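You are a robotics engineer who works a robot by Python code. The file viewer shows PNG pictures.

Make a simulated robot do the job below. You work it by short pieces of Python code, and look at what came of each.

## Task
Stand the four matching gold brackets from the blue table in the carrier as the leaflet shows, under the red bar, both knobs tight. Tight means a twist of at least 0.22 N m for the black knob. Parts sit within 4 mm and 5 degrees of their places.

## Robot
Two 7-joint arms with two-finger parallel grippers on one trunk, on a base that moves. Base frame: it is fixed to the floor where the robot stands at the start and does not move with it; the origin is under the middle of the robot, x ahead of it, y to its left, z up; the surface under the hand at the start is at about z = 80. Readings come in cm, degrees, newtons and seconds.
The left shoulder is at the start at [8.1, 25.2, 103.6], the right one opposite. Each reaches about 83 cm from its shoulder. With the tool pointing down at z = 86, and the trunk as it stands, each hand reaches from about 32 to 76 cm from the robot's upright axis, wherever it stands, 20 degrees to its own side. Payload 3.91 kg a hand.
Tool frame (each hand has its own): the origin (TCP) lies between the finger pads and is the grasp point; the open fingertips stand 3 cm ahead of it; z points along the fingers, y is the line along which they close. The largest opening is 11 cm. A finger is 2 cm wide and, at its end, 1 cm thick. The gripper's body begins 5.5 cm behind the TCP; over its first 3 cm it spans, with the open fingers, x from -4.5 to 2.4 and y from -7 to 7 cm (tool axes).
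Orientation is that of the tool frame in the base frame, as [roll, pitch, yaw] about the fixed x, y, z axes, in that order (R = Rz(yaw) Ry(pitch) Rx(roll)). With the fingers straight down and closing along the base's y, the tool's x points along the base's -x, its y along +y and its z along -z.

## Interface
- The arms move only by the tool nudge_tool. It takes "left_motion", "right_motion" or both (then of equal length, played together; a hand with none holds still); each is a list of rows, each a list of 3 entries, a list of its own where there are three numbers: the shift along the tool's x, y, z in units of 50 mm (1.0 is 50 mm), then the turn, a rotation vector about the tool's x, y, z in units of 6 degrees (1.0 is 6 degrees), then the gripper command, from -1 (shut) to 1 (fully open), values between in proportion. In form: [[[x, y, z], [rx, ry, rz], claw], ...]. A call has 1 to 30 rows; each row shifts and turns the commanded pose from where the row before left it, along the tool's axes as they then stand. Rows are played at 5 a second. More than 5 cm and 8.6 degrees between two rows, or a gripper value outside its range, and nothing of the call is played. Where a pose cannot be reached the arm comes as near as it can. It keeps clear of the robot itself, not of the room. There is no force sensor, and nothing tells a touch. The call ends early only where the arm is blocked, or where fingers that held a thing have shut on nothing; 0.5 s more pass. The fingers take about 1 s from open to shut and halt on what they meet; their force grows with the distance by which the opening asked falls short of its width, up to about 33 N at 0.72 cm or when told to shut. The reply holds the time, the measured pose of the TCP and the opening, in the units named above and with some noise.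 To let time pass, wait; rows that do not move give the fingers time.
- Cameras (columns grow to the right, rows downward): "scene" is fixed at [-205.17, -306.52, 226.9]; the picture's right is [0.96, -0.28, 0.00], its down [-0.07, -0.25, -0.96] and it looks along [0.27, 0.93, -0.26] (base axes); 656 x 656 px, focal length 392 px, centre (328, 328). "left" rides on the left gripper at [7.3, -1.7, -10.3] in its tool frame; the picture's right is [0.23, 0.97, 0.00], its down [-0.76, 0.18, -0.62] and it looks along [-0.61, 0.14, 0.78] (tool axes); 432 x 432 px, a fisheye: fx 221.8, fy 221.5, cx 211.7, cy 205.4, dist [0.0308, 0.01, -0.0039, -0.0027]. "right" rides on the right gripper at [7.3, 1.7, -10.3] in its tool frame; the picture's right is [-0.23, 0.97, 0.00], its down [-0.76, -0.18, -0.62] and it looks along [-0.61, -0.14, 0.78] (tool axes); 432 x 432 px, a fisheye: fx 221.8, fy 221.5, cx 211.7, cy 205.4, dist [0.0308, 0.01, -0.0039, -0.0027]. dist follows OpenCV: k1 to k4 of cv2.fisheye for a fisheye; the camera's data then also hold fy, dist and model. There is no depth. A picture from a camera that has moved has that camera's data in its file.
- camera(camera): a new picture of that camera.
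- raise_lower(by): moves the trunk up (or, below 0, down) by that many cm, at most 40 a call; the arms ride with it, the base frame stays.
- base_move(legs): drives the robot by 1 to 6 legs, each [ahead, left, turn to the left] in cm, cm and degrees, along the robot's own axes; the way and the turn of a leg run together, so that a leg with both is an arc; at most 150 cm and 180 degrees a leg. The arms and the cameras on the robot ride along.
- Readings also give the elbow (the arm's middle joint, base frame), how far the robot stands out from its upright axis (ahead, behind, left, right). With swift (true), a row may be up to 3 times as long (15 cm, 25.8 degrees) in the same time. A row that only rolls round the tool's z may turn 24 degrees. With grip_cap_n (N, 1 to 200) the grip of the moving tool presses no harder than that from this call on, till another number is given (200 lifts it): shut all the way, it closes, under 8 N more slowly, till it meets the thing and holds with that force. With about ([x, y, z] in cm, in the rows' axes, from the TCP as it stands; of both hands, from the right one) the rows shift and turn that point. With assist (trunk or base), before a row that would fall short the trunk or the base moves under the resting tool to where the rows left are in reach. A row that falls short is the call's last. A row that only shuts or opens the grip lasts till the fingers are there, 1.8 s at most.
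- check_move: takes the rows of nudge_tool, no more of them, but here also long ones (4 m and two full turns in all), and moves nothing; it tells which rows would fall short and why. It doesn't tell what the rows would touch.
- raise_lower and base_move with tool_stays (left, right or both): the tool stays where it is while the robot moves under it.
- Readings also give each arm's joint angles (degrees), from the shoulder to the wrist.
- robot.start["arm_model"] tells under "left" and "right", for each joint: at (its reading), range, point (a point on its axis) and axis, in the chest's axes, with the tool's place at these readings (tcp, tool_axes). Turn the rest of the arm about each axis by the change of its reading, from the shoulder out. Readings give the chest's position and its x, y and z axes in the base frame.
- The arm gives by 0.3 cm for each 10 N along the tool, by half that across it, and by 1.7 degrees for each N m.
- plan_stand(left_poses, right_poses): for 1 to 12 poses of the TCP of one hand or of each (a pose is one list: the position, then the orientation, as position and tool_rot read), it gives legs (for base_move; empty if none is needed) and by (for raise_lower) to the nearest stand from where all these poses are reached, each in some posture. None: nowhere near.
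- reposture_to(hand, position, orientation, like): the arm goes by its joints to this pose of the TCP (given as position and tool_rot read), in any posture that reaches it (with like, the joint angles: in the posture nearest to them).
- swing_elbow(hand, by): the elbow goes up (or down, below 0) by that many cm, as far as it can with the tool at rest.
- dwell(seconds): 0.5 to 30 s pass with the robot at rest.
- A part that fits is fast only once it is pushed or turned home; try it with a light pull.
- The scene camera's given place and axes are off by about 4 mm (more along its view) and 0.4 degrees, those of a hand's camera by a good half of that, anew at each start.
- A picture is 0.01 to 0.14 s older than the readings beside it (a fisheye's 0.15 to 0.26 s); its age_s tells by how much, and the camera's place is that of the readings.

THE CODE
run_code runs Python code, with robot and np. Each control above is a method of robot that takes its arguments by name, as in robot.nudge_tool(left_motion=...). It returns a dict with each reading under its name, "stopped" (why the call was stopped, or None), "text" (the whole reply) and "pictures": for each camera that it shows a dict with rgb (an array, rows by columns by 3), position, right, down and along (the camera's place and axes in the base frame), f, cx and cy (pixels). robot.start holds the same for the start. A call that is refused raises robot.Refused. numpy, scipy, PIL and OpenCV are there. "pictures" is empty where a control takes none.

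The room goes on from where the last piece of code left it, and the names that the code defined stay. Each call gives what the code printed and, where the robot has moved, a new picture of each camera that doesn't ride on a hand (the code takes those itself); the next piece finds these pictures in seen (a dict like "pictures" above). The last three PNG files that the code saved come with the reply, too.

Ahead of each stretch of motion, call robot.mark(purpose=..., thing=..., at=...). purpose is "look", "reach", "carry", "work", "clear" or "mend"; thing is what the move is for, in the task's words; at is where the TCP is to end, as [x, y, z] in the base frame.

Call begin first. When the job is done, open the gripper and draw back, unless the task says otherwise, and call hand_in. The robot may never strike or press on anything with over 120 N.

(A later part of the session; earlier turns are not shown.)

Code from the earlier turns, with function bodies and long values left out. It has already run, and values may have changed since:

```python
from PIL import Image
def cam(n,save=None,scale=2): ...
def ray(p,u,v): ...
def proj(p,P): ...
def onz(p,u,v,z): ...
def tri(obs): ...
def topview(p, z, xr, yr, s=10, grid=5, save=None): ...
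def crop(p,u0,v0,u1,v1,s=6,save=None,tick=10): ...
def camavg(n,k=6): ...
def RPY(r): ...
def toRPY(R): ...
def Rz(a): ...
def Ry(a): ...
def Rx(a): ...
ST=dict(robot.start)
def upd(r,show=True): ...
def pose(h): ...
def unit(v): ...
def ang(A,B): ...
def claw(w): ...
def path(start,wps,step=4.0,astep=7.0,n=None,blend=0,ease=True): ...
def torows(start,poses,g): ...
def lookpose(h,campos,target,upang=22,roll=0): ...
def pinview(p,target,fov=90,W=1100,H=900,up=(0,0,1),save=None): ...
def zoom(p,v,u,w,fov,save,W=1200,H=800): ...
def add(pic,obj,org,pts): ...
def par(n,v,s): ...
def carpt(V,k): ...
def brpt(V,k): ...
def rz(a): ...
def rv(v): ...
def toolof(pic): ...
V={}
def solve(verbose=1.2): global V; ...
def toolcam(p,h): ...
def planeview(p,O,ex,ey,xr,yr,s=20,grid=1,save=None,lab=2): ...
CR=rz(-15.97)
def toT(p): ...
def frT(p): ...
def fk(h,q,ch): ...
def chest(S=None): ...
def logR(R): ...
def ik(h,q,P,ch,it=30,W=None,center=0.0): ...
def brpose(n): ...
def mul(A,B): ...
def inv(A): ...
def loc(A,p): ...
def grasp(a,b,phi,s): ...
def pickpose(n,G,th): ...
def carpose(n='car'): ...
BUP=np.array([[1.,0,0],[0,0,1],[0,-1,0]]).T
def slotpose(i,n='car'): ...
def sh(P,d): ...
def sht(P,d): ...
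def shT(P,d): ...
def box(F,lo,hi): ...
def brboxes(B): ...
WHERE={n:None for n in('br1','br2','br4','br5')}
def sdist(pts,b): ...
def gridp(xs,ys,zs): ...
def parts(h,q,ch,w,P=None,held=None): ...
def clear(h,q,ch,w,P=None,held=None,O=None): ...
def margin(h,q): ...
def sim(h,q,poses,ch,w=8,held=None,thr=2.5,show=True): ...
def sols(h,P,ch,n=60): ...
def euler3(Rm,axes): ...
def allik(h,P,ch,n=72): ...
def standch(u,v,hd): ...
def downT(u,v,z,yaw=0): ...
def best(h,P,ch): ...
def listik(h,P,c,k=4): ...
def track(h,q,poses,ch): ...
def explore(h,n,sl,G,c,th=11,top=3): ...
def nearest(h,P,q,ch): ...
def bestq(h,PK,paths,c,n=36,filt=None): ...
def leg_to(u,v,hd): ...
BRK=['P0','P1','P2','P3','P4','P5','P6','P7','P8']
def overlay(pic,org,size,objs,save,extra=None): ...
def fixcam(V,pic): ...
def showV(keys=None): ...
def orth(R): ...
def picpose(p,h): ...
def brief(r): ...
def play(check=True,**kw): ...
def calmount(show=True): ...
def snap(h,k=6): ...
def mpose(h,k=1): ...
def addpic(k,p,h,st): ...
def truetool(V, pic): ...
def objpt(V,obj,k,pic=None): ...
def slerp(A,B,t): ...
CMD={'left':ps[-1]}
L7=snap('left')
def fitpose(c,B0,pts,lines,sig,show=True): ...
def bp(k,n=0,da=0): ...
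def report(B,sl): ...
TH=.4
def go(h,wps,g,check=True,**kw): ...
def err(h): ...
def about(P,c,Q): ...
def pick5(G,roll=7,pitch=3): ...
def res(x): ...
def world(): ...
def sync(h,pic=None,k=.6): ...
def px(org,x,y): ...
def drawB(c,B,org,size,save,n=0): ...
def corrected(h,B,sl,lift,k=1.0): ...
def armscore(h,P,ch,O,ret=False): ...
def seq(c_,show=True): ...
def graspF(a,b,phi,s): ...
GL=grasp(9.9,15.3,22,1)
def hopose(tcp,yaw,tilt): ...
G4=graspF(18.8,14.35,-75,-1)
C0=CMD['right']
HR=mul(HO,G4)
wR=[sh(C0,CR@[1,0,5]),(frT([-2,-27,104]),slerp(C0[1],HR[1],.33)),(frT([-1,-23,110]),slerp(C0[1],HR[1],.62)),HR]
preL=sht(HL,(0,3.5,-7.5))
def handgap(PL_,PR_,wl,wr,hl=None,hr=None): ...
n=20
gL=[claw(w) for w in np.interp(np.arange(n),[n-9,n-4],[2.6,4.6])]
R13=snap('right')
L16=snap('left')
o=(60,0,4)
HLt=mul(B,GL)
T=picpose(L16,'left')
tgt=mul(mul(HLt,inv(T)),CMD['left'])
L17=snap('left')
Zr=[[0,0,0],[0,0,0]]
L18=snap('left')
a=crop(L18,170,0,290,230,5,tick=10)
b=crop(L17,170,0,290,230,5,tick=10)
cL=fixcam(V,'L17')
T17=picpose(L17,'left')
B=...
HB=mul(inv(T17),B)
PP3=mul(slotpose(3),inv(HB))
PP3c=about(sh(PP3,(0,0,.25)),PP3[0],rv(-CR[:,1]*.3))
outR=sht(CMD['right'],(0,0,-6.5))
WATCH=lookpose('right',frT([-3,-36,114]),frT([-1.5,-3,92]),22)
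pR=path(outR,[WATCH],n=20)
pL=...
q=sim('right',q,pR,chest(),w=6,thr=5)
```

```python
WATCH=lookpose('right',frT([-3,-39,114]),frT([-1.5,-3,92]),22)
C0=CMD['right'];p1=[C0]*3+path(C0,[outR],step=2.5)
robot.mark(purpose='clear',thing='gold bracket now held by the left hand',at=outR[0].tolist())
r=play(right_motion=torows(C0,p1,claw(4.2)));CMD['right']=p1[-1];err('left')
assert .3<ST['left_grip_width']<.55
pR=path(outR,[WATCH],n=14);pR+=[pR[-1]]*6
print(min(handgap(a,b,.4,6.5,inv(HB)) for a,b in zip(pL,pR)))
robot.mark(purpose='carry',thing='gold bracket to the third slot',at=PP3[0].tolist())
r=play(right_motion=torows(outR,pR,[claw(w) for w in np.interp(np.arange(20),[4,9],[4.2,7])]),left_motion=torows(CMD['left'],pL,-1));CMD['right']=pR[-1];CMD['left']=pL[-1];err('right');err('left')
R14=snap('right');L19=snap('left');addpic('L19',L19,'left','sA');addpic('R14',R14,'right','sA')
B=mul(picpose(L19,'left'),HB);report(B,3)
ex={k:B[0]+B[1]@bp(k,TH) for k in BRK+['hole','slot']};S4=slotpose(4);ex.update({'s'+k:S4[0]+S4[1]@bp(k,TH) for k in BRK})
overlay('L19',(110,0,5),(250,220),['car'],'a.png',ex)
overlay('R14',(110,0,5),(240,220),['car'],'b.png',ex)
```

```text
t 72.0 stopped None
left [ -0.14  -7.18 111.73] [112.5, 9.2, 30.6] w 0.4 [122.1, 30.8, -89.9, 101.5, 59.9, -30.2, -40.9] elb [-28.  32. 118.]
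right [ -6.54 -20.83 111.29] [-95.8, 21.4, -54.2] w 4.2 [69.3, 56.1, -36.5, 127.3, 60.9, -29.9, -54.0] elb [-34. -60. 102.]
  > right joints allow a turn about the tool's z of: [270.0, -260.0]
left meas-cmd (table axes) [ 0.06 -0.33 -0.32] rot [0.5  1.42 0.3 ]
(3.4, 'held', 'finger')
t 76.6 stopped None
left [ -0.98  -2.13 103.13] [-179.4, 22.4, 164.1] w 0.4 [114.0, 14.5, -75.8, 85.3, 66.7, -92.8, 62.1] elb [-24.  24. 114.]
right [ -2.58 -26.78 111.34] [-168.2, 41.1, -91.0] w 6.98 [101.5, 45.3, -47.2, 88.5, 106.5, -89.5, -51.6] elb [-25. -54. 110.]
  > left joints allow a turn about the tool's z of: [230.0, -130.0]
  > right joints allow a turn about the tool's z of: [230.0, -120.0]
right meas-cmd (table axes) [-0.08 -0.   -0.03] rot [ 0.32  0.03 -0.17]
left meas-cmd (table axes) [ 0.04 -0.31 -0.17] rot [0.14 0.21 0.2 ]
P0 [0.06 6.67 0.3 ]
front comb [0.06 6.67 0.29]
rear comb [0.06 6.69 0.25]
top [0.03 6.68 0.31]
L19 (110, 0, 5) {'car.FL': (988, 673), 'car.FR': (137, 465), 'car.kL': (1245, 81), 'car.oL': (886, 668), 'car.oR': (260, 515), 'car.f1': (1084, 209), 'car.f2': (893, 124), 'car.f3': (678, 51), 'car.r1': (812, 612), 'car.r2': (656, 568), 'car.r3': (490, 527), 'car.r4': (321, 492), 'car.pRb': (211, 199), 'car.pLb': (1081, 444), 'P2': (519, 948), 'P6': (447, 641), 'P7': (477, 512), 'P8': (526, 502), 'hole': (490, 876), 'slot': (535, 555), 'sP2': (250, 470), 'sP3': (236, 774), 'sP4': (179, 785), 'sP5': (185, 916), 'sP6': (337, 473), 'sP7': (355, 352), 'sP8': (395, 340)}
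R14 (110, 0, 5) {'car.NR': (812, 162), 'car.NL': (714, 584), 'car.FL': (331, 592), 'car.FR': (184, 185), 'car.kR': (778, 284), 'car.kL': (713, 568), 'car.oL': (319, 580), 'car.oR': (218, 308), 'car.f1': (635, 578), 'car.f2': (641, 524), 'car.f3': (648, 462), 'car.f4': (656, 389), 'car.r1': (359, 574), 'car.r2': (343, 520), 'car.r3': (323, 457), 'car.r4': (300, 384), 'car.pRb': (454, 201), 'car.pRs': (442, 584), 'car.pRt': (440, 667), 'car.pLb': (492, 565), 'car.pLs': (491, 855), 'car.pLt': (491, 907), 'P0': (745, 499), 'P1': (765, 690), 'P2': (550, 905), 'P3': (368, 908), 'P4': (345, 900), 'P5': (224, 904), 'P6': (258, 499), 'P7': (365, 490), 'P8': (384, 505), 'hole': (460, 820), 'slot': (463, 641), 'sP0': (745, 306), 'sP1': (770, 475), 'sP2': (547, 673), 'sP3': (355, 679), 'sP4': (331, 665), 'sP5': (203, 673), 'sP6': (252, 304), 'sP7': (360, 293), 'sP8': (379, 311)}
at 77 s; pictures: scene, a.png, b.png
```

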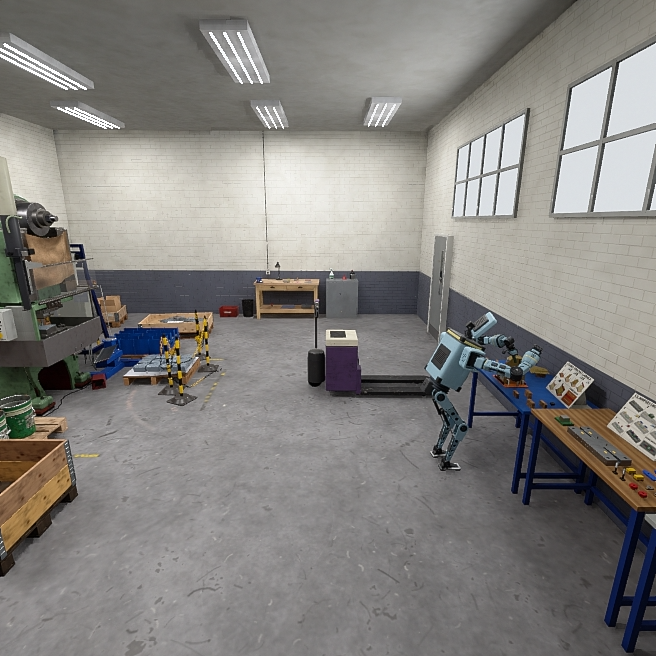

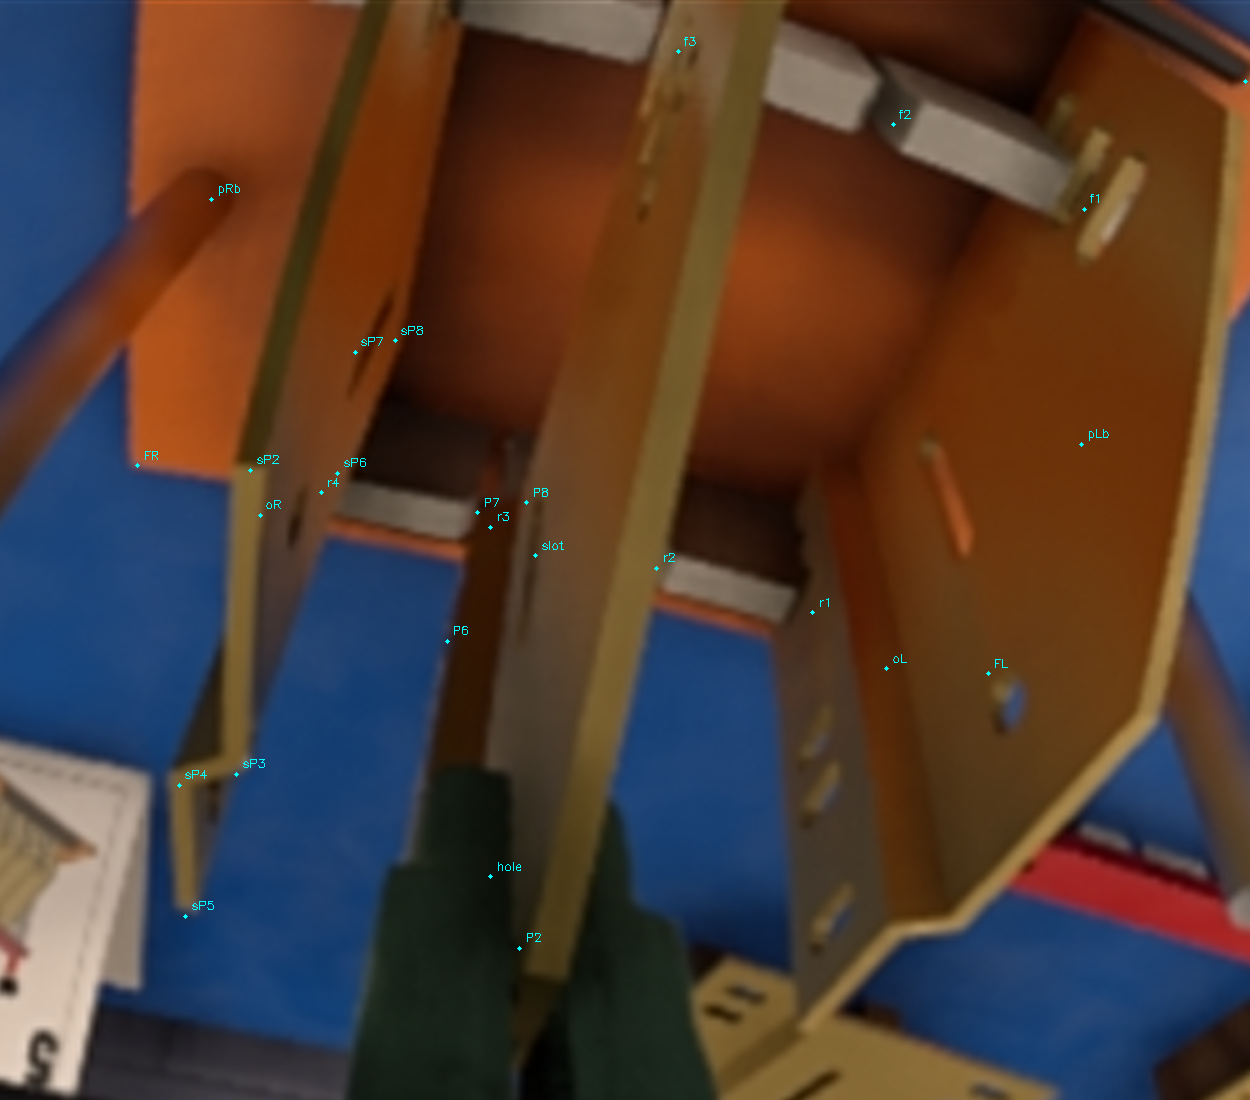

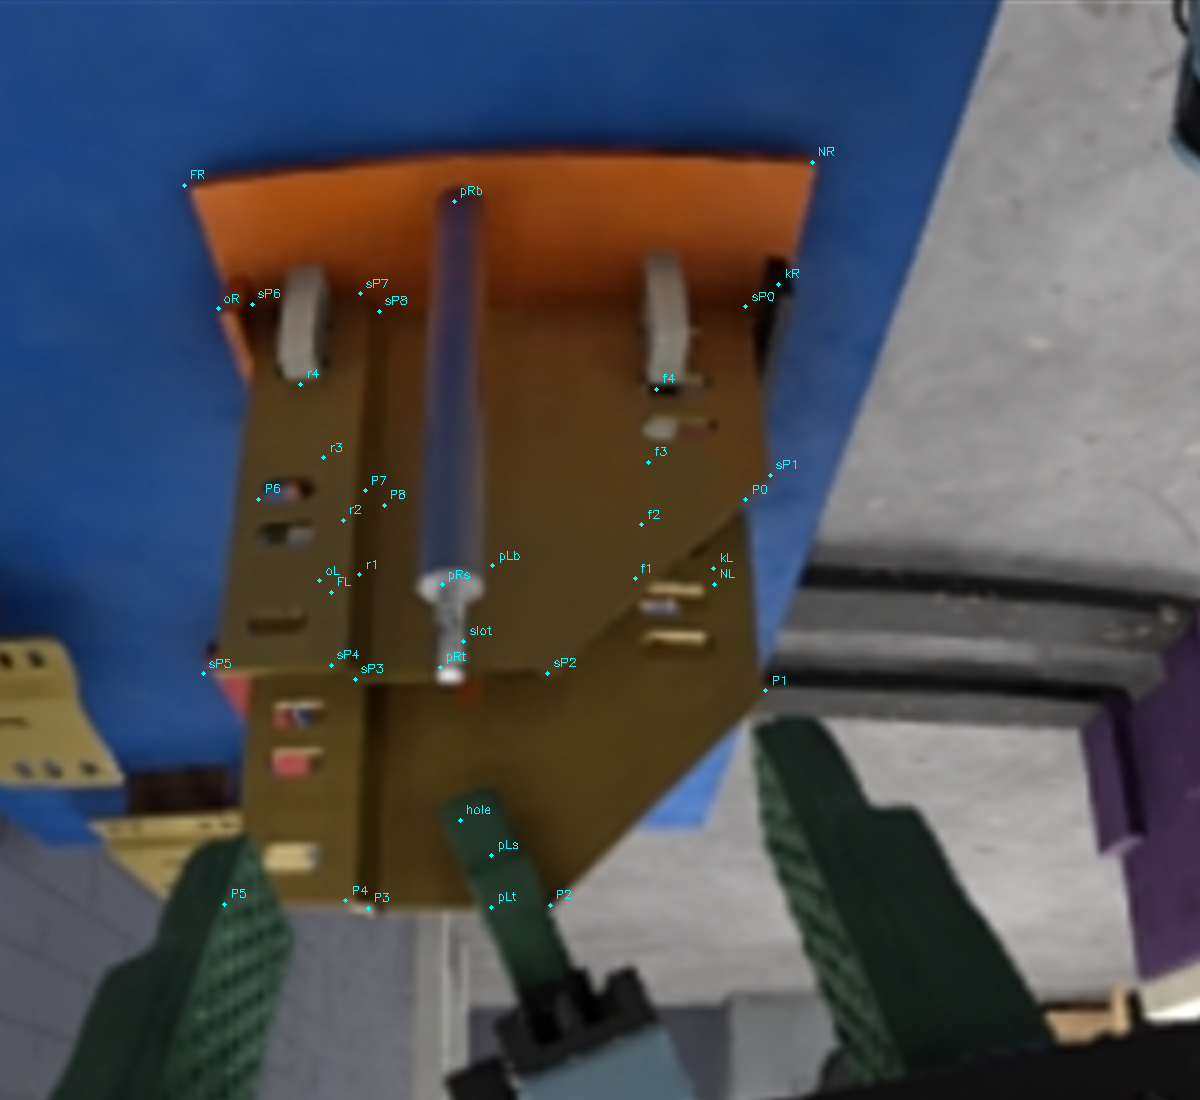

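```python
_objpt2=objpt
def slotposeV(V,i,n='car'):
    g=lambda k:V[k][0]
    return mul((V[n][:3],rz(V[n][3])),(np.array([-11.0,(g('f0')+g('r0')+g('j'))/2+(2.5-i)*g('pitch')+TH/2,0]),BUP))
def objpt(V,obj,k,pic=None):
    if obj.startswith('sl'):
        x=V[obj];S=slotposeV(V,int(obj[2]));n={'m':TH/2,'r':TH,'l':0}[k[-1]]
        X=brpt(V,k[:-1])+[0,0,n]
        if k[:-1] in('P3','P4','P7','P8'): X[0]-=.55*n
        return S[0]+S[1]@(X+[x[0],0,x[1]*X[1]/17])
    return _objpt2(V,obj,k,pic)
for i in(1,4): par('sl%d'%i,[0,0],[.15,.15])
add('L19','car',(110,0,5),dict(FR=(131,463),pRb=(207,197),f2=(885,121),kL=(1243,78)))
add('L19','sl4',(110,0,5),dict(P2m=(249,466),P3m=(238,767),P4m=(178,779),P5m=(185,909)))
add('L19','sl1',(110,0,5),dict(P1m=(1236,113),P2m=(1150,715),P3m=(957,925),P4m=(893,934),P5m=(806,1029)))
add('R14','car',(110,0,5),dict(FR=(190,187),NR=(817,164),pRb=(462,204),pRs=(451,587),pRt=(450,671),kR=(783,286),oR=(225,310)))
add('R14','sl4',(110,0,5),dict(P5r=(211,673),P2r=(552,674)))
add('L10','sl1',(50,0,5),dict(P1m=(849,89),P2m=(748,495)))
SD=solve();showV(['car','sl1','sl4','pitch','f0','r0','j','L','H','ku','ou','ps','pt','pv']);print(V['pL19'],V['pR14'])
cL=fixcam(V,'L19');cR=fixcam(V,'R14');o=(110,0,5)
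B=fitpose(cL,mul(truetool(V,'L19'),HB),[(bp('P8',TH,-.22),(215,100.3),.6),(bp('P7',TH,-.22),(205.8,102.6),.6),(bp('P2',TH/2),(219,195),.7),((4.57,6.68,TH),(238.3,44.3),1),(bp('P1',TH),px(o,767,701),.8,cR),(bp('P2',TH),px(o,553,909),.8,cR)],
 [(bp('P1',TH),bp('P2',TH),[(258,0),(237.2,90),(223.8,150)]),(bp('P1'),bp('P2'),[(266.7,0),(246.2,90),(232.7,150)]),(bp('P0',TH),bp('P8',TH),[(244.8,0),(218,89)]),
  (bp('P0',TH),bp('P1',TH),[px(o,747,520),px(o,760,650)],cR),(bp('P5',TH),bp('P6',TH),[px(o,250,690),px(o,240,820)],cR),(bp('P2'),bp('P3'),[px(o,440,911)],cR),(bp('P1'),bp('P2'),[px(o,620,847),px(o,720,747)],cR)],[.5,.5,.1,.5,.5,2])
report(B,3)
```

```text
rms 0.29835310472711274
('L4', 'tool', '+-', 134.25, 139.0) [-0.17  1.47]
('L4', 'tool', '--', 132.5, 167.0) [ 0.28 -2.15]
('L7', 'car', 'pLt', 286.8, 186.4) [-0.32  1.18]
{'car': [59.03, -23.07, 80.78, -16.04], 'sl1': [0.08, 0.0], 'sl4': [0.12, 0.09], 'pitch': [4.58], 'f0': [0.01], 'r0': [-1.02], 'j': [1.05], 'L': [19.15], 'H': [16.81], 'ku': [-11.55], 'ou': [8.89], 'ps': [16.77], 'pt': [19.44], 'pv': [12.52]}
[ 0.09  0.03 -0.01 -0.    0.02  0.05] [-0.11 -0.03 -0.05  0.02 -0.05  0.01]
dx [ 0.08  0.2  -0.04 -0.25 -0.06 -0.17] sd [0.04 0.04 0.02 0.12 0.16 0.21] 
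res [ 0.4 -0.4 -0.6 -0.6 -1.  -1.5 -0.4  0.8 -0.1 -0.5 -0.1  0.9  0.1  0.8  0.4 -1.1  0.3  0.   0.6  0.6  0.8  0.9  1.7  1.6  2.4  0.2  0.3  0.2  0.4 -0.4 -0.5
 -0.1 -0.1]
P0 [0.15 6.91 0.17]
front comb [0.15 6.9  0.16]
rear comb [0.15 6.88 0.13]
top [0.18 6.89 0.12]
at 77 s; pictures: none, as the robot has not moved
```

```python
e0=(pose('left')[0]-CMD['left'][0])[2]
w1=corrected('left',B,3,5.3);w2=corrected('left',B,3,1.3);w3=corrected('left',B,3,-.4)
HB=mul(inv(truetool(V,'L19')),B)
r=go('left',[w1,w2],-1,step=1.1,blend=.5)
e1=(pose('left')[0]-CMD['left'][0])[2];print('sag',e0,e1)
if e1-e0<.25 and not r['stopped']:
    r=go('left',[w3],-1,step=.8);print('sag',(pose('left')[0]-CMD['left'][0])[2])
R15=snap('right');L20=snap('left');cR['rgb']=R15['rgb']
drawB(cR,slotpose(3),(130,20,7),(160,160),'a.png',TH)
crop(L20,110,0,360,220,5,'b.png',tick=0);
```

```text
t 78.3 stopped None
left [-1.3  -1.89 97.47] [-179.3, 22.4, 164.1] w 0.4 [108.6, 15.8, -78.7, 87.2, 62.4, -88.5, 63.8] elb [-24.  25. 111.]
right [ -2.59 -26.76 111.39] [-168.2, 41.1, -90.9] w 6.98 [101.3, 45.3, -47.2, 88.5, 106.5, -89.3, -51.7] elb [-25. -54. 110.]
  > left joints allow a turn about the tool's z of: [240.0, -150.0]
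left meas-cmd (table axes) [ 0.1  -0.13 -0.25] rot [-0.05  0.31  0.35]
sag -0.2255361489098675 -0.2900590701394208
t 79.4 stopped None
left [-1.44 -1.96 96.29] [-179.5, 22.9, 164.0] w 0.4 [107.2, 16.0, -79.3, 87.7, 60.7, -87.4, 64.2] elb [-24.  25. 111.]
right [ -2.47 -26.56 111.37] [-168.2, 41.1, -90.9] w 6.98 [101.3, 45.3, -47.2, 88.5, 106.5, -89.3, -51.8] elb [-25. -54. 110.]
  > left joints allow a turn about the tool's z of: [240.0, -150.0]
left meas-cmd (table axes) [-0.14 -0.19  0.22] rot [ 0.07 -0.17  0.27]
sag 0.22994092986060366
at 79 s; pictures: scene, a.png, b.png
```

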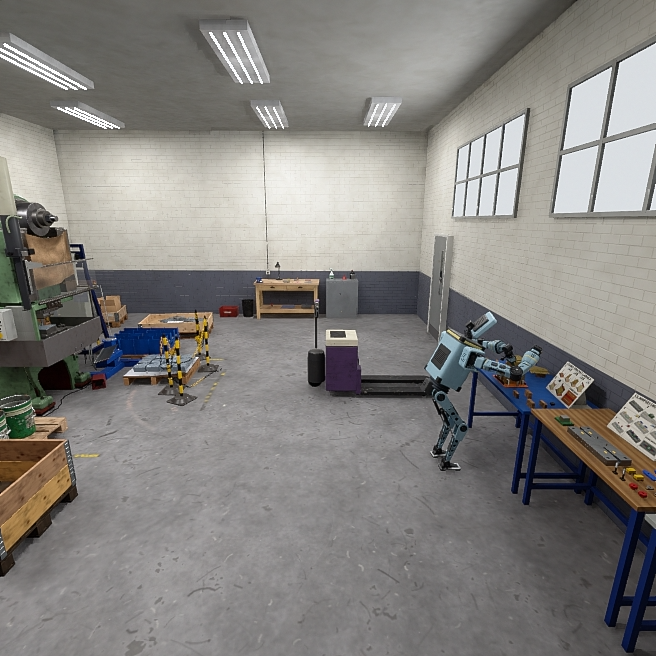

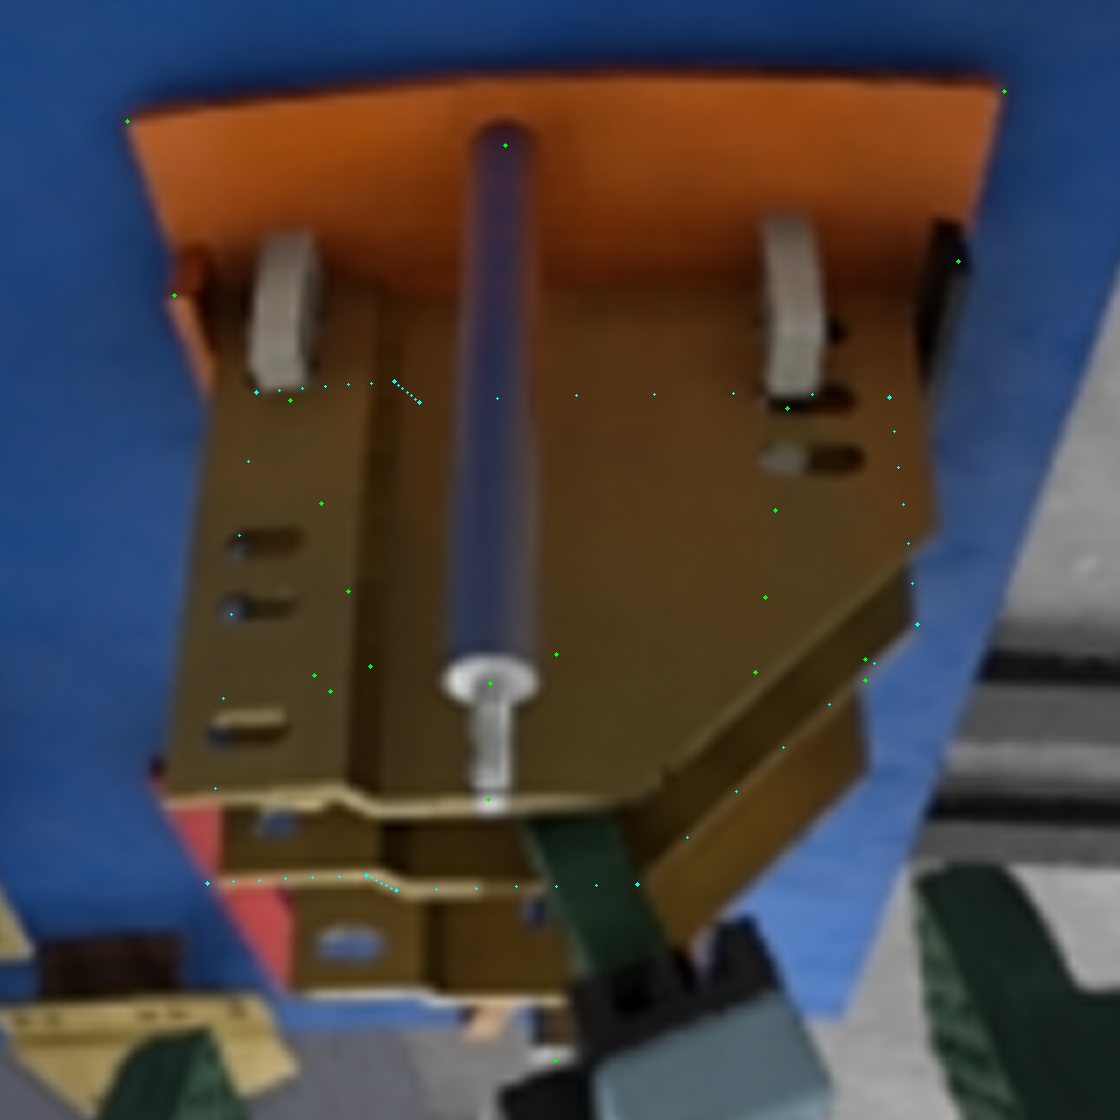

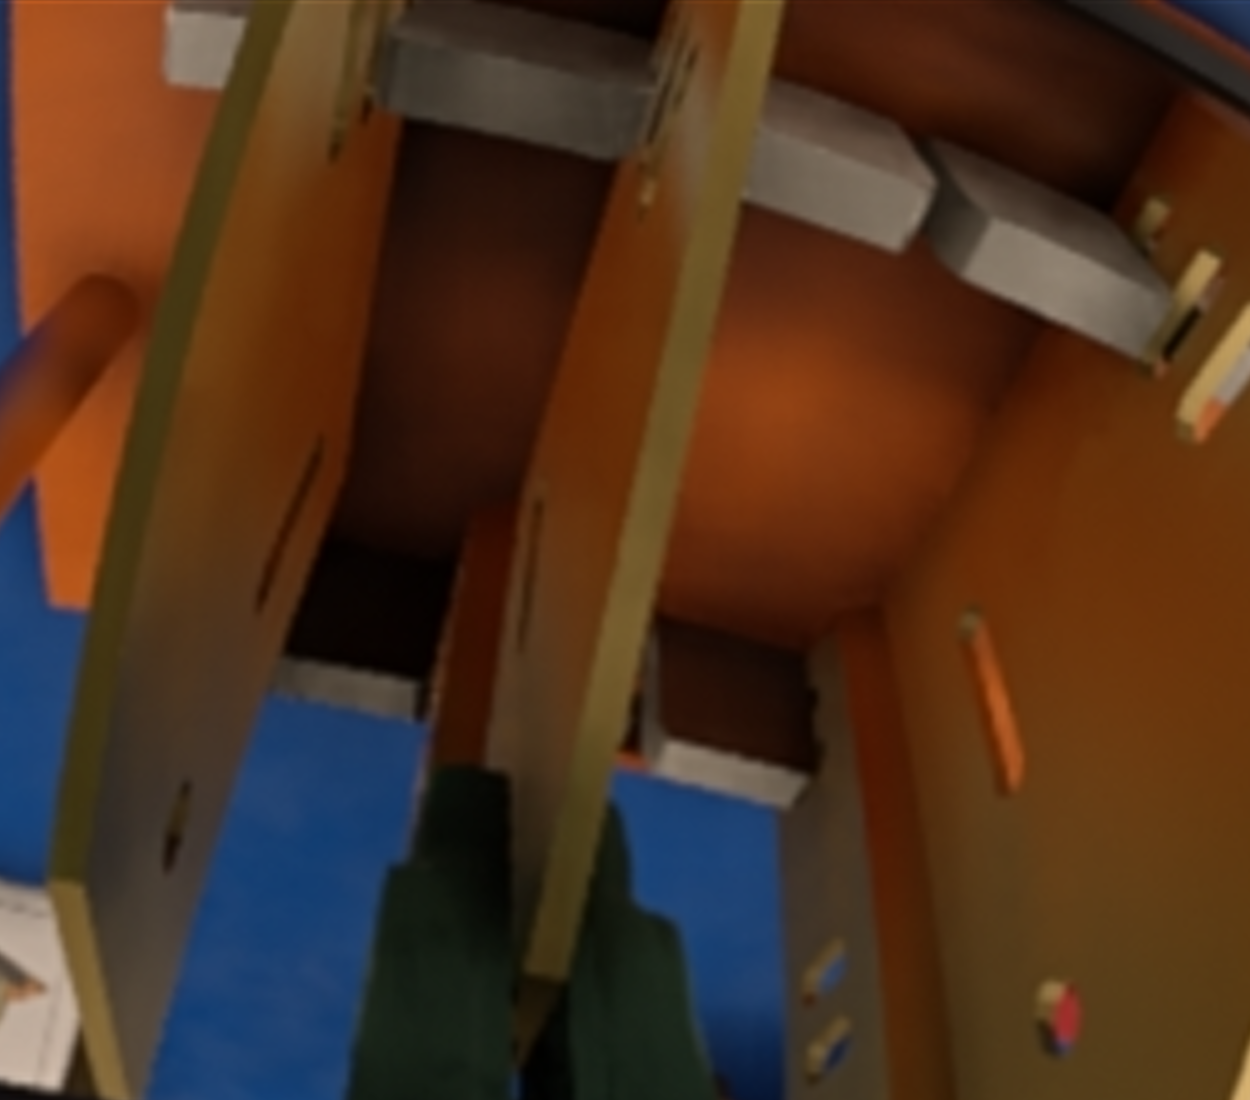

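```python
WHERE['br4']=3
_parts=parts
def parts(h,q,ch,w,P=None,held=None):
    D=_parts(h,q,ch,w,P,held);p,R=P if P is not None else fk(h,q,ch)[:2]
    D['body']=(np.vstack([gridp(np.linspace(-2.6,2.4,5),np.linspace(-5.6,5.6,11),[-5.5,-8,-10.2]),gridp([-3.5,-4.5,-5],np.linspace(-3.2,3.2,5),[-6,-8,-11])])@R.T+p,0);return D
C0=CMD['left'];ch=chest()
G2=grasp(9.8,15.4,22,1);PK2=pickpose('br2',G2,12);d2=unit(PK2[1][:,2]*[1,1,0]);PP2=mul(slotpose(2),G2)
pre2=sh(PK2,-6*d2+[0,0,.5]);hi2=sh(pre2,(0,0,8))
UP=(frT([-5,6,110]),C0[1])
q0=sim('left',ST['left_joint angles'],path(C0,[sh(C0,(0,0,9)),UP],blend=.8),ch,w=2.6)
for st in[(-48,-3,0),(-49,-1,-2)]:
    c_=standch(*st);P=fk('left',q0,c_)[:2];print(st,toT(P[0]))
    q=sim('left',q0,path(P,[hi2]),c_,w=8.8,thr=4)
    q=sim('left',q,path(hi2,[pre2,PK2],blend=.7,step=2),c_,w=8.8,thr=4)
    WHERE['br2']='hand'
    q=sim('left',q,path(PK2,[(PK2[0]+[0,0,9],slerp(PK2[1],PP2[1],.15)),(frT([6,18,118]),slerp(PK2[1],PP2[1],.9)),sh(PP2,(0,0,22.5)),PP2],blend=1.2),c_,w=.4,held=G2,thr=4)
    WHERE['br2']=None
    qr=ST['right_joint angles']
    for t in np.linspace(0,1,9): qr,e=ik('right',qr,CMD['right'],standch(*(np.array([-60,-10,5])*(1-t)+np.array(st)*t)))
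    print(' right stays',qr.round(0),e)
    O=world();print([round(float(armscore(h,P,c_,O))) for h,P in[('left',downT(16.6,33.4,83.5,90)),('left',downT(16.6,33.4,83.5,-90)),('left',downT(0,0,100,90)),('left',downT(0,0,100,-90)),('right',downT(11.7,-50.8,83.5))]])
```

```text
q [ 118.   28.  -70.   98.   74. -100.   60.] err 0.000 marg 15.0 J6 jstep 5 elbowT [-27.  31. 116.] {('finger', 'br4'): 0.8, ('finger', 'br5'): 1.8}
(-48, -3, 0) [  8.26   8.21 109.77]
 q [ 136.   73. -143.   76.   47.   30.  -41.] err 0.000 marg 4.0 J3 jstep 34 elbowT [-30.  54. 116.] {}
 q [ 112.   57. -135.   56.   64.   40.  -49.] err 0.000 marg 5.0 J3 jstep 4 elbowT [-22.  49. 111.] {('finger', 'table'): 2.9, ('finger', 'bar'): 1.1, ('finger', 'supbr1'): 2.7, ('finger', 'supbr2'): 2.4, ('finger', 'br2'): 0.7, ('body', 'bar'): 3.7, ('body', 'supbr1'): 1.2, ('body', 'br2'): 3.6, ('wrist', 'supbr1'): 3.9}
 q [112.  24. -87. 117.  65. -94.  91.] err 0.000 marg 7.0 J6 jstep 23 elbowT [-10.  33. 112.] {('finger', 'br1'): 2.7, ('finger', 'br4'): 2.7, ('body', 'supbr1'): 3.0, ('body', 'br1'): 3.3, ('body', 'br4'): 3.3, ('held', 'table'): 0.8, ('held', 'carrier'): -0.2, ('held', 'posts'): 2.3, ('held', 'br1'): 3.6, ('held', 'supbr2'): 1.8, ('held', 'br4'): 3.5}
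 right stays [ 95.  59. -42. 110. 116. -88. -48.] 2.406328094373208e-07
[35, 35, 35, 35, 41]
(-49, -1, -2) [  7.62   8.24 109.77]
 q [ 120.   79. -118.   79.   33.   23.  -34.] err 0.000 marg 16.0 J6 jstep 21 elbowT [-32.  56. 114.] {}
 q [ 103.   62. -114.   60.   50.   32.  -47.] err 0.000 marg 29.0 J3 jstep 4 elbowT [-24.  52. 109.] {('finger', 'table'): 2.9, ('finger', 'bar'): 1.1, ('finger', 'supbr1'): 2.7, ('finger', 'supbr2'): 2.4, ('finger', 'br2'): 0.7, ('body', 'bar'): 3.7, ('body', 'supbr1'): 1.2, ('body', 'br2'): 3.6, ('wrist', 'supbr1'): 3.9}
 q [112.  23. -87. 114.  65. -94.  92.] err 0.000 marg 6.0 J6 jstep 14 elbowT [-10.  33. 112.] {('finger', 'br1'): 2.7, ('finger', 'br4'): 2.7, ('body', 'supbr1'): 3.0, ('body', 'br1'): 3.3, ('body', 'br4'): 3.3, ('held', 'table'): 0.8, ('held', 'carrier'): -0.2, ('held', 'posts'): 2.3, ('held', 'br1'): 3.6, ('held', 'supbr2'): 1.8, ('held', 'br4'): 3.5}
 right stays [ 96.  57. -42. 104. 116. -91. -52.] 8.719597066804972e-08
[36, 36, 35, 35, 28]
at 79 s; pictures: none, as the robot has not moved
```

```python
a=sh(C0,(0,0,.3));ps=[a,a,a]+path(a,[sh(a,(0,0,7.5)),UP],step=3,blend=.8)
robot.mark(purpose='clear',thing='gold bracket in the third slot',at=UP[0].tolist())
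r=play(left_motion=torows(C0,ps,[-1]+[claw(2.4)]*(len(ps)-1)));CMD['left']=ps[-1];err('left')
eL=mul(inv(pose('left')),CMD['left'])
robot.mark(purpose='reach',thing='gold bracket (far left)',at=PK2[0].tolist())
r=upd(robot.base_move(legs=[leg_to(-49,-1.5,-2)],tool_stays='right'))
L21=snap('left');R16=snap('right')
def resync(h):
    P=mpose(h);Q=pose(h);CMD[h]=((P[0]+Q[0])/2,slerp(P[1],Q[1],.5))
resync('left');resync('right')
par('sB',[0,0,0],[.1,.1,.1]);addpic('R16',R16,'right','sB');addpic('L21',L21,'left','sB')
ex={}
for i in(1,3,4):
    S=slotpose(i);ex.update({'%d%s'%(i,k):S[0]+S[1]@bp(k,TH/2) for k in('P1','P2','P3','P5')})
overlay('R16',(110,0,5),(240,220),['car'],'a.png',ex)
overlay('L21',(0,0,3),(432,260),['car','bar','br2','knL'],'b.png',ex)
ch=chest();ps=path(CMD['left'],[hi2]);q=sim('left',ST['left_joint angles'],ps,ch,w=8.8,thr=6)
```

```text
t 82.7 stopped None
left [ -5.01   5.92 109.88] [-179.4, 22.4, 163.9] w 2.38 [118.4, 27.7, -70.4, 97.5, 74.6, -99.5, 60.7] elb [-26.  31. 117.]
right [ -2.45 -26.59 111.36] [-168.2, 41.1, -90.9] w 6.98 [101.4, 45.3, -47.2, 88.5, 106.5, -89.4, -51.7] elb [-25. -55. 110.]
  > left joints allow a turn about the tool's z of: [230.0, -110.0]
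left meas-cmd (table axes) [ 0.03 -0.15 -0.05] rot [0.15 0.3  0.27]
time: 86.4
left_position: [68.76, -18.02, 110.0]
left_tool_rot: [-179.4, 22.4, 156.8]
left_grip_width: 2.38
left_joint angles: [118.4, 27.8, -70.4, 97.5, 74.6, -99.5, 60.6]
left_elbow: [58.6, 13.72, 116.71]
right_position: [49.54, -48.18, 111.36]
right_tool_rot: [-168.3, 40.7, -91.1]
right_grip_width: 6.98
right_joint angles: [95.2, 55.7, -41.5, 104.5, 114.6, -90.8, -51.4]
right_elbow: [20.53, -68.41, 109.21]
trunk travel left (down, up): [-40.7, 10.7]
robot x, y, heading: [11.33, -11.58, -18.1]
stands out: [58.5, 28.8, 45.5, 59.6]
chest position: [15.98, -12.43, 115.34]
chest axes: [[0.8538, -0.2787, -0.4398], [0.3102, 0.9507, -0.0002], [0.4181, -0.1363, 0.8981]]
R16 (110, 0, 5) {'car.NR': (816, 168), 'car.NL': (717, 590), 'car.FL': (336, 597), 'car.FR': (192, 189), 'car.kR': (783, 290), 'car.kL': (717, 574), 'car.oL': (324, 585), 'car.oR': (225, 312), 'car.f1': (639, 584), 'car.f2': (645, 530), 'car.f3': (653, 467), 'car.f4': (661, 394), 'car.r1': (364, 578), 'car.r2': (348, 524), 'car.r3': (329, 461), 'car.r4': (307, 388), 'car.pRb': (460, 206), 'car.pRs': (447, 588), 'car.pRt': (445, 670), 'car.pLb': (497, 571), 'car.pLs': (495, 860), 'car.pLt': (495, 912), '1P1': (722, 659), '1P2': (554, 821), '1P3': (412, 823), '1P5': (301, 818), '3P1': (753, 551), '3P2': (553, 735), '3P3': (381, 739), '3P5': (247, 733), '4P1': (772, 482), '4P2': (552, 678), '4P3': (361, 683), '4P5': (211, 677)}
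L21 (0, 0, 3) {'car.FL': (821, 149), 'car.FR': (294, 116), 'car.oL': (738, 139), 'car.oR': (350, 117), 'car.r1': (657, 85), 'car.r2': (553, 76), 'car.r3': (454, 74), 'car.r4': (361, 77), 'car.pRs': (73, 58), 'car.pRt': (19, 92), 'car.pLs': (906, 46), 'car.pLt': (931, 71), 'bar.hL': (1196, 395), 'bar.hR': (890, 294), 'br2.P0': (1179, 592), 'br2.P1': (1241, 541), 'br2.P2': (1249, 459), 'br2.P3': (1196, 437), 'br2.P4': (1185, 424), 'br2.P5': (1143, 408), 'br2.P6': (1021, 549), 'br2.P7': (1060, 557), 'br2.P8': (1068, 568), 'br2.hole': (1198, 476), 'br2.slot': (1142, 531), 'knL.top': (1085, 181), '1P3': (674, 117), '1P5': (622, 256), '3P3': (358, 106), '3P5': (352, 242), '4P3': (228, 119), '4P5': (239, 246)}
 q [ 120.   79. -119.   79.   33.   24.  -34.] err 0.000 marg 16.0 J6 jstep 21 elbowT [-32.  56. 114.] {('finger', 'br2'): 5.8}
at 86 s; pictures: scene, a.png, b.png
```

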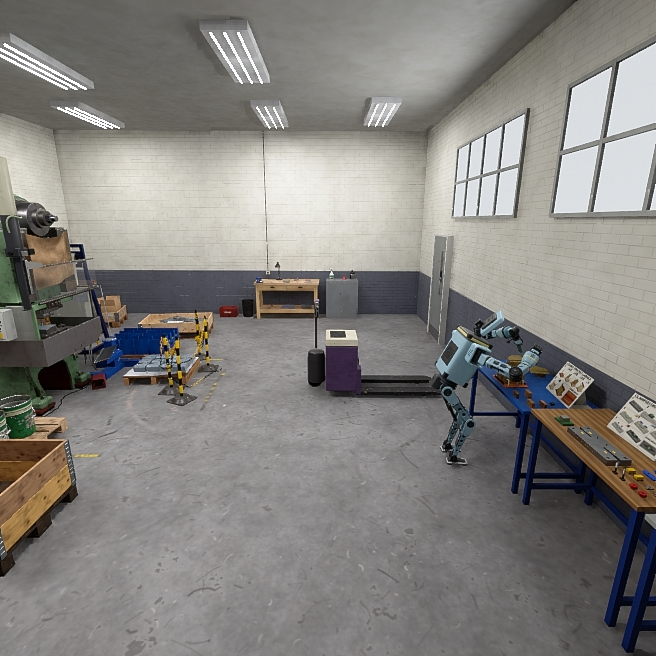

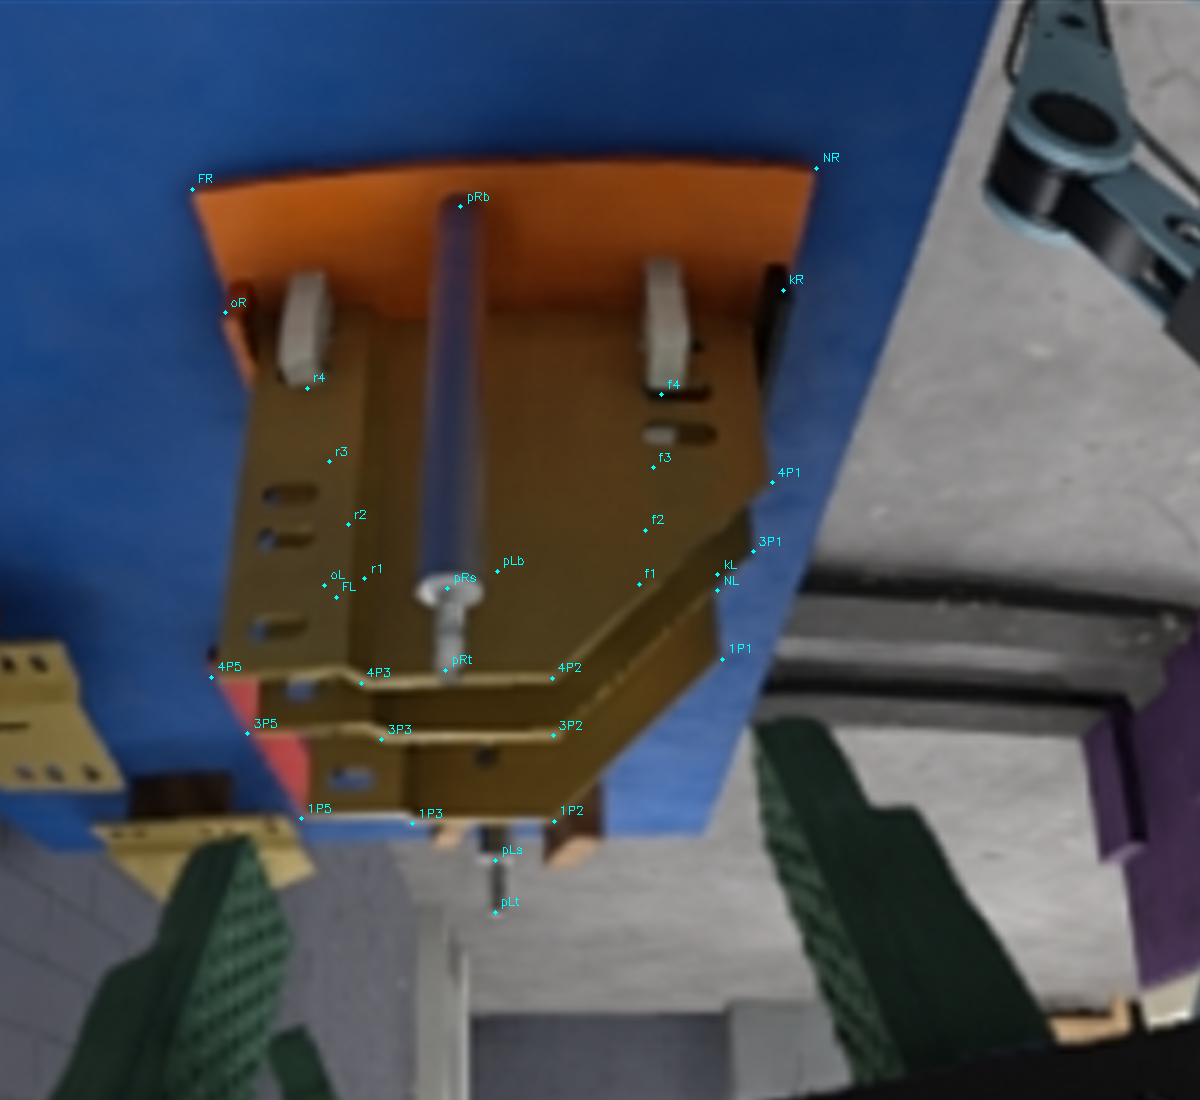

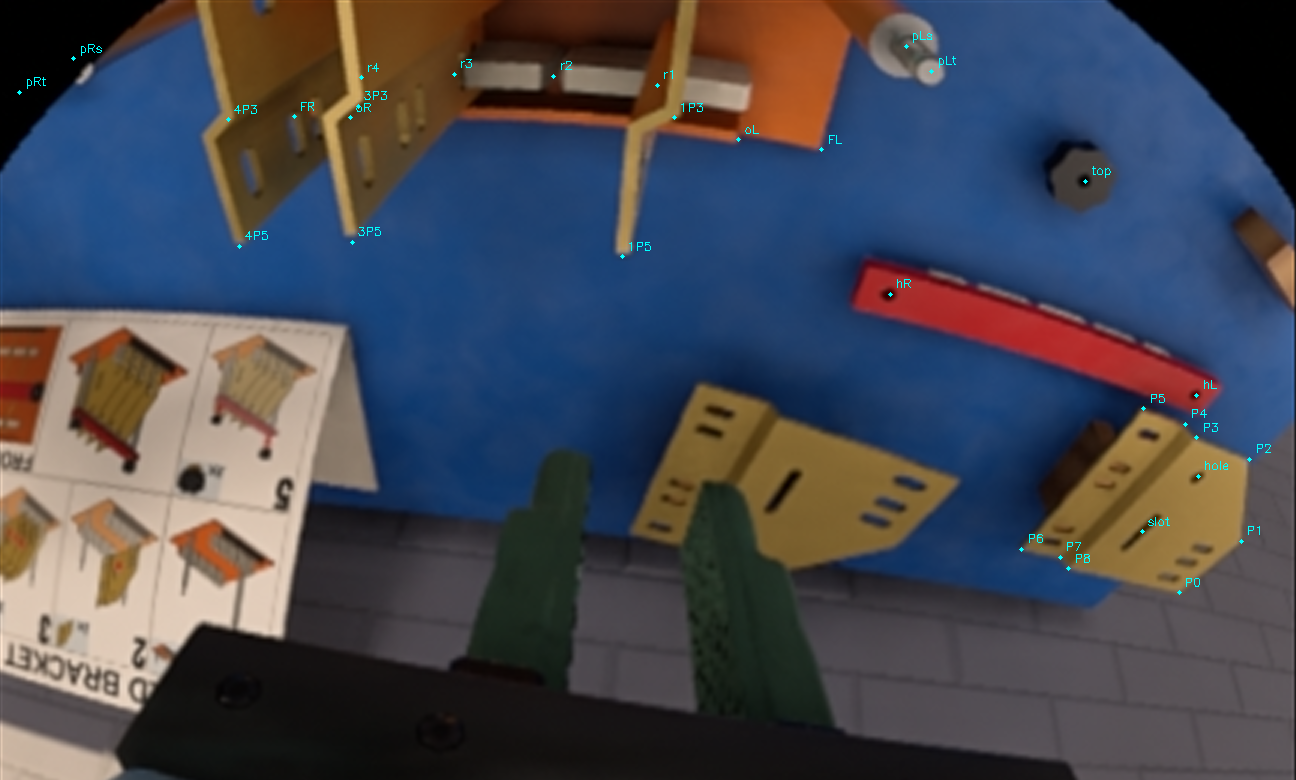

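```python
add('R16','car',(110,0,5),dict(FR=(191,191),NR=(816,171),pRb=(462,208),pRs=(451,592),pRt=(450,676),kR=(783,292),oR=(226,314),pLs=(495,859),pLt=(496,912)))
par('sl3',[0,0],[.15,.15])
add('L21','car',(0,0,3),dict(FL=(821,149),oL=(739,138),r2=(553,77),pLs=(904,46),pLt=(930,71)))
add('L21','sl1',(0,0,3),dict(P3m=(675,113),P4m=(637,131),P5m=(623,254)));add('L21','sl3',(0,0,3),dict(P3m=(356,99),P4m=(331,119),P5m=(351,236)));add('L21','sl4',(0,0,3),dict(P3m=(228,115),P4m=(210,135),P5m=(238,243)))
add('L21','bar',(0,0,3),dict(hR=(887,296),hL=(1195,397)));add('L21','knL',(0,0,3),dict(top=(1084,181)))
r=go('left',[hi2],lambda n:[claw(w) for w in np.interp(np.arange(n),[3,n-4],[2.4,9])],n=19)
L22=snap('left');addpic('L22',L22,'left','sB')
overlay('L22',(20,0,4),(300,260),['br2','bar'],'a.png')
sim('left',ST['left_joint angles'],path(hi2,[pre2,PK2],blend=.7,step=2),chest(),w=9,thr=4);
```

```text
t 90.8 stopped None
left [13.51 51.38 97.21] [101.8, 0.2, 51.8] w 8.98 [123.9, 78.8, -124.0, 78.7, 35.8, 25.1, -35.7] elb [-31.  55. 114.]
right [ -2.44 -26.59 111.36] [-168.3, 40.7, -91.1] w 6.98 [95.2, 55.7, -41.5, 104.5, 114.6, -90.9, -51.4] elb [-25. -54. 109.]
  > left joints allow a turn about the tool's z of: [150.0, -210.0]
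left meas-cmd (table axes) [-0.06 -0.03  0.02] rot [-0.29 -0.08  0.02]
L22 (20, 0, 4) {'br2.P2': (279, 458), 'br2.P3': (344, 654), 'br2.P4': (317, 660), 'br2.P5': (354, 749), 'br2.P6': (573, 431), 'br2.P7': (573, 343), 'br2.P8': (599, 334), 'br2.hole': (383, 481), 'br2.slot': (514, 340), 'bar.hL': (204, 632), 'bar.hR': (405, 973)}
 q [ 106.   62. -119.   59.   54.   34.  -48.] err 0.000 marg 24.0 J3 jstep 4 elbowT [-23.  51. 110.] {('finger', 'table'): 2.8, ('finger', 'bar'): 1.1, ('finger', 'supbr1'): 2.7, ('finger', 'supbr2'): 2.4, ('finger', 'br2'): 0.8, ('body', 'bar'): 3.7, ('body', 'supbr1'): 1.2, ('body', 'br2'): 3.6, ('wrist', 'supbr1'): 3.9}
at 91 s; pictures: scene, a.png
```

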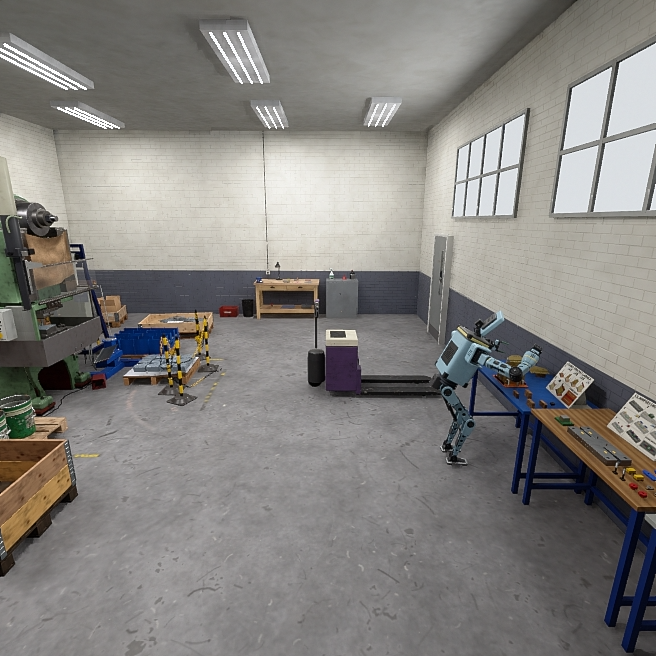

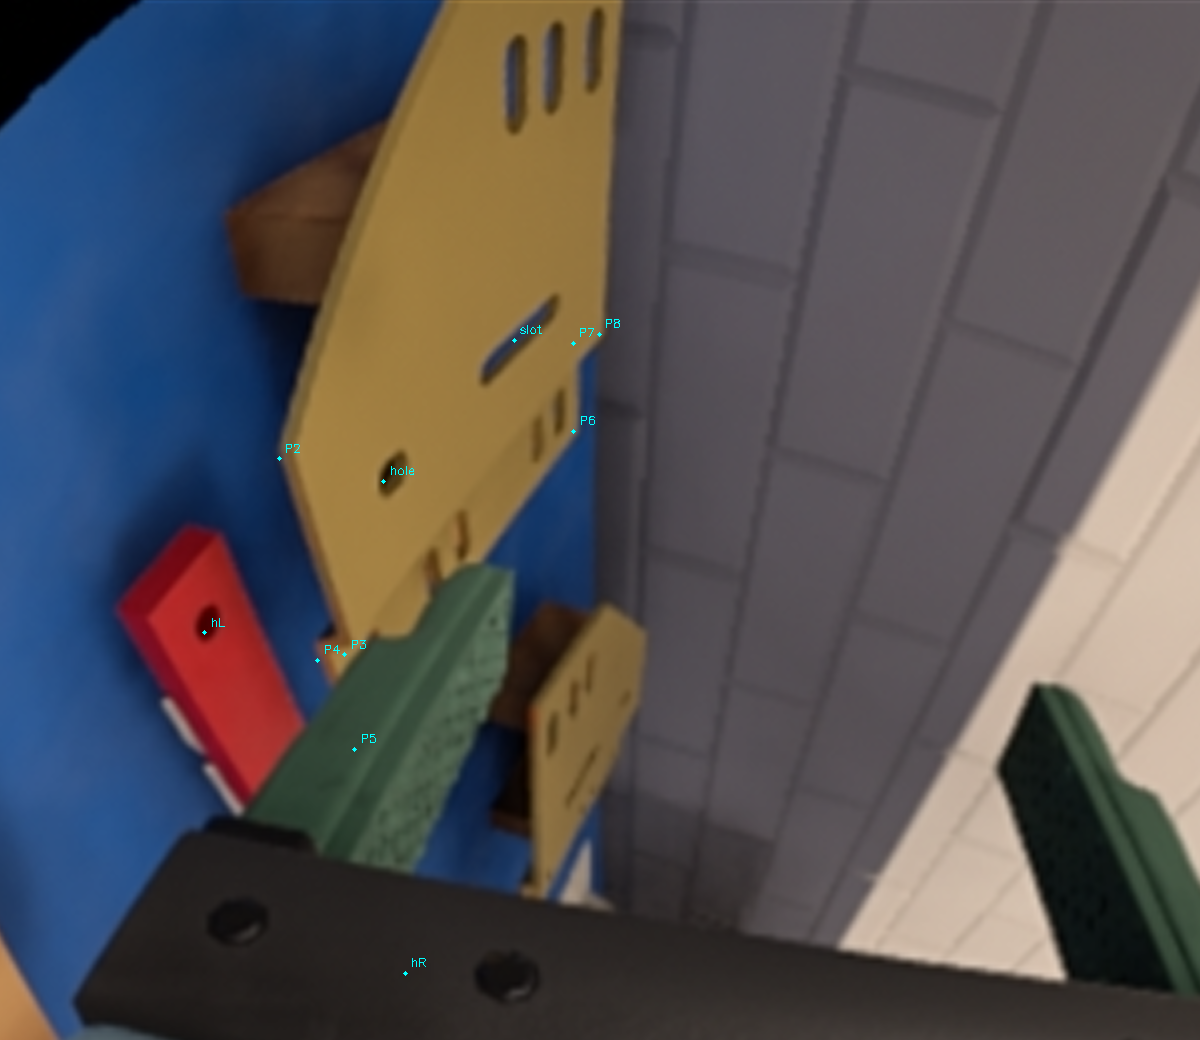

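```python
o=(20,0,4)
add('L22','br2',o,dict(P2=(291,451),P3=(350,647),P6=(579,427),P8=(605,330),hole=(392,474),slot=(521,336)))
add('L22','bar',o,dict(hL=(208,623)))
SD=solve();showV(['car','br2','bz','bar','knL','knR','sB','pv','ps','pt']);print(V['pL22'])
cL=fixcam(V,'L22');BAR=(V['bar'][:3],rz(V['bar'][3]))
print([loc(BAR,onz(cL,*px(o,*p),V['bar'][2])) for p in[(219,537),(144,621)]],[loc(BAR,onz(cL,*px(o,*p),V['bar'][2]-.9)) for p in[(191,523),(118,608)]])
print((truetool(V,'L22')[0]-CMD['left'][0])@CR)
sync('left','L22',.8)
PK2=pickpose('br2',G2,12);pre2=sh(PK2,-6*d2+[0,0,.5])
sim('left',ST['left_joint angles'],path(CMD['left'],[pre2,PK2],blend=.7,step=2),chest(),w=9,thr=4);
```

```text
rms 0.30041688553670387
('L4', 'tool', '+-', 134.25, 139.0) [-0.18  1.36]
('L4', 'tool', '--', 132.5, 167.0) [ 0.27 -2.26]
('L7', 'car', 'pLt', 286.8, 186.4) [-0.31  1.29]
{'car': [59.01, -23.07, 80.78, -16.04], 'br2': [108.4, 23.95, -106.16], 'bz': [85.81], 'bar': [83.97, 4.14, 82.32, -15.87], 'knL': [72.43, 2.57, 82.57], 'knR': [56.11, -74.25, 82.51], 'sB': [-0.02, -0.04, 0.09], 'pv': [12.52], 'ps': [16.79], 'pt': [19.47]}
[-0.1   0.05  0.   -0.04 -0.01 -0.07]
[array([ 1.38, 14.27,  0.  ]), array([-1.63, 14.4 ,  0.  ])] [array([ 1.41, 14.5 , -0.9 ]), array([-1.58, 14.51, -0.9 ])]
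[-0.24 -0.1  -0.07]
 q [ 106.   62. -119.   59.   54.   34.  -48.] err 0.000 marg 24.0 J3 jstep 5 elbowT [-23.  51. 110.] {('finger', 'table'): 2.8, ('finger', 'bar'): 1.1, ('finger', 'supbr1'): 2.8, ('finger', 'supbr2'): 2.4, ('finger', 'br2'): 0.8, ('body', 'bar'): 3.7, ('body', 'supbr1'): 1.3, ('body', 'br2'): 3.6, ('wrist', 'supbr1'): 3.9}
at 91 s; pictures: none, as the robot has not moved
```

```python
r=go('left',[pre2,PK2],claw(9),step=2,blend=.7)
L23=snap('left');addpic('L23',L23,'left','sB')
overlay('L23',(20,0,4),(300,260),['br2','bar'],'a.png')
```

```text
t 92.8 stopped None
left [19.14 49.15 88.76] [102.1, -0.1, 51.9] w 8.98 [103.7, 62.1, -115.6, 58.7, 51.0, 32.8, -46.5] elb [-24.  51. 109.]
right [ -2.45 -26.58 111.36] [-168.3, 40.7, -91.0] w 6.98 [95.2, 55.7, -41.5, 104.5, 114.6, -90.9, -51.4] elb [-25. -54. 109.]
  > left joints allow a turn about the tool's z of: [180.0, -220.0]
left meas-cmd (table axes) [ 0.13 -0.06  0.14] rot [ 0.12 -0.05  0.03]
L23 (20, 0, 4) {'br2.P2': (511, 715), 'br2.P3': (550, 921), 'br2.P4': (503, 917), 'br2.P5': (527, 988), 'br2.P6': (736, 527), 'br2.P7': (751, 425), 'br2.P8': (788, 417), 'br2.hole': (609, 684), 'br2.slot': (735, 447), 'bar.hL': (340, 893)}
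at 93 s; pictures: scene, a.png
```

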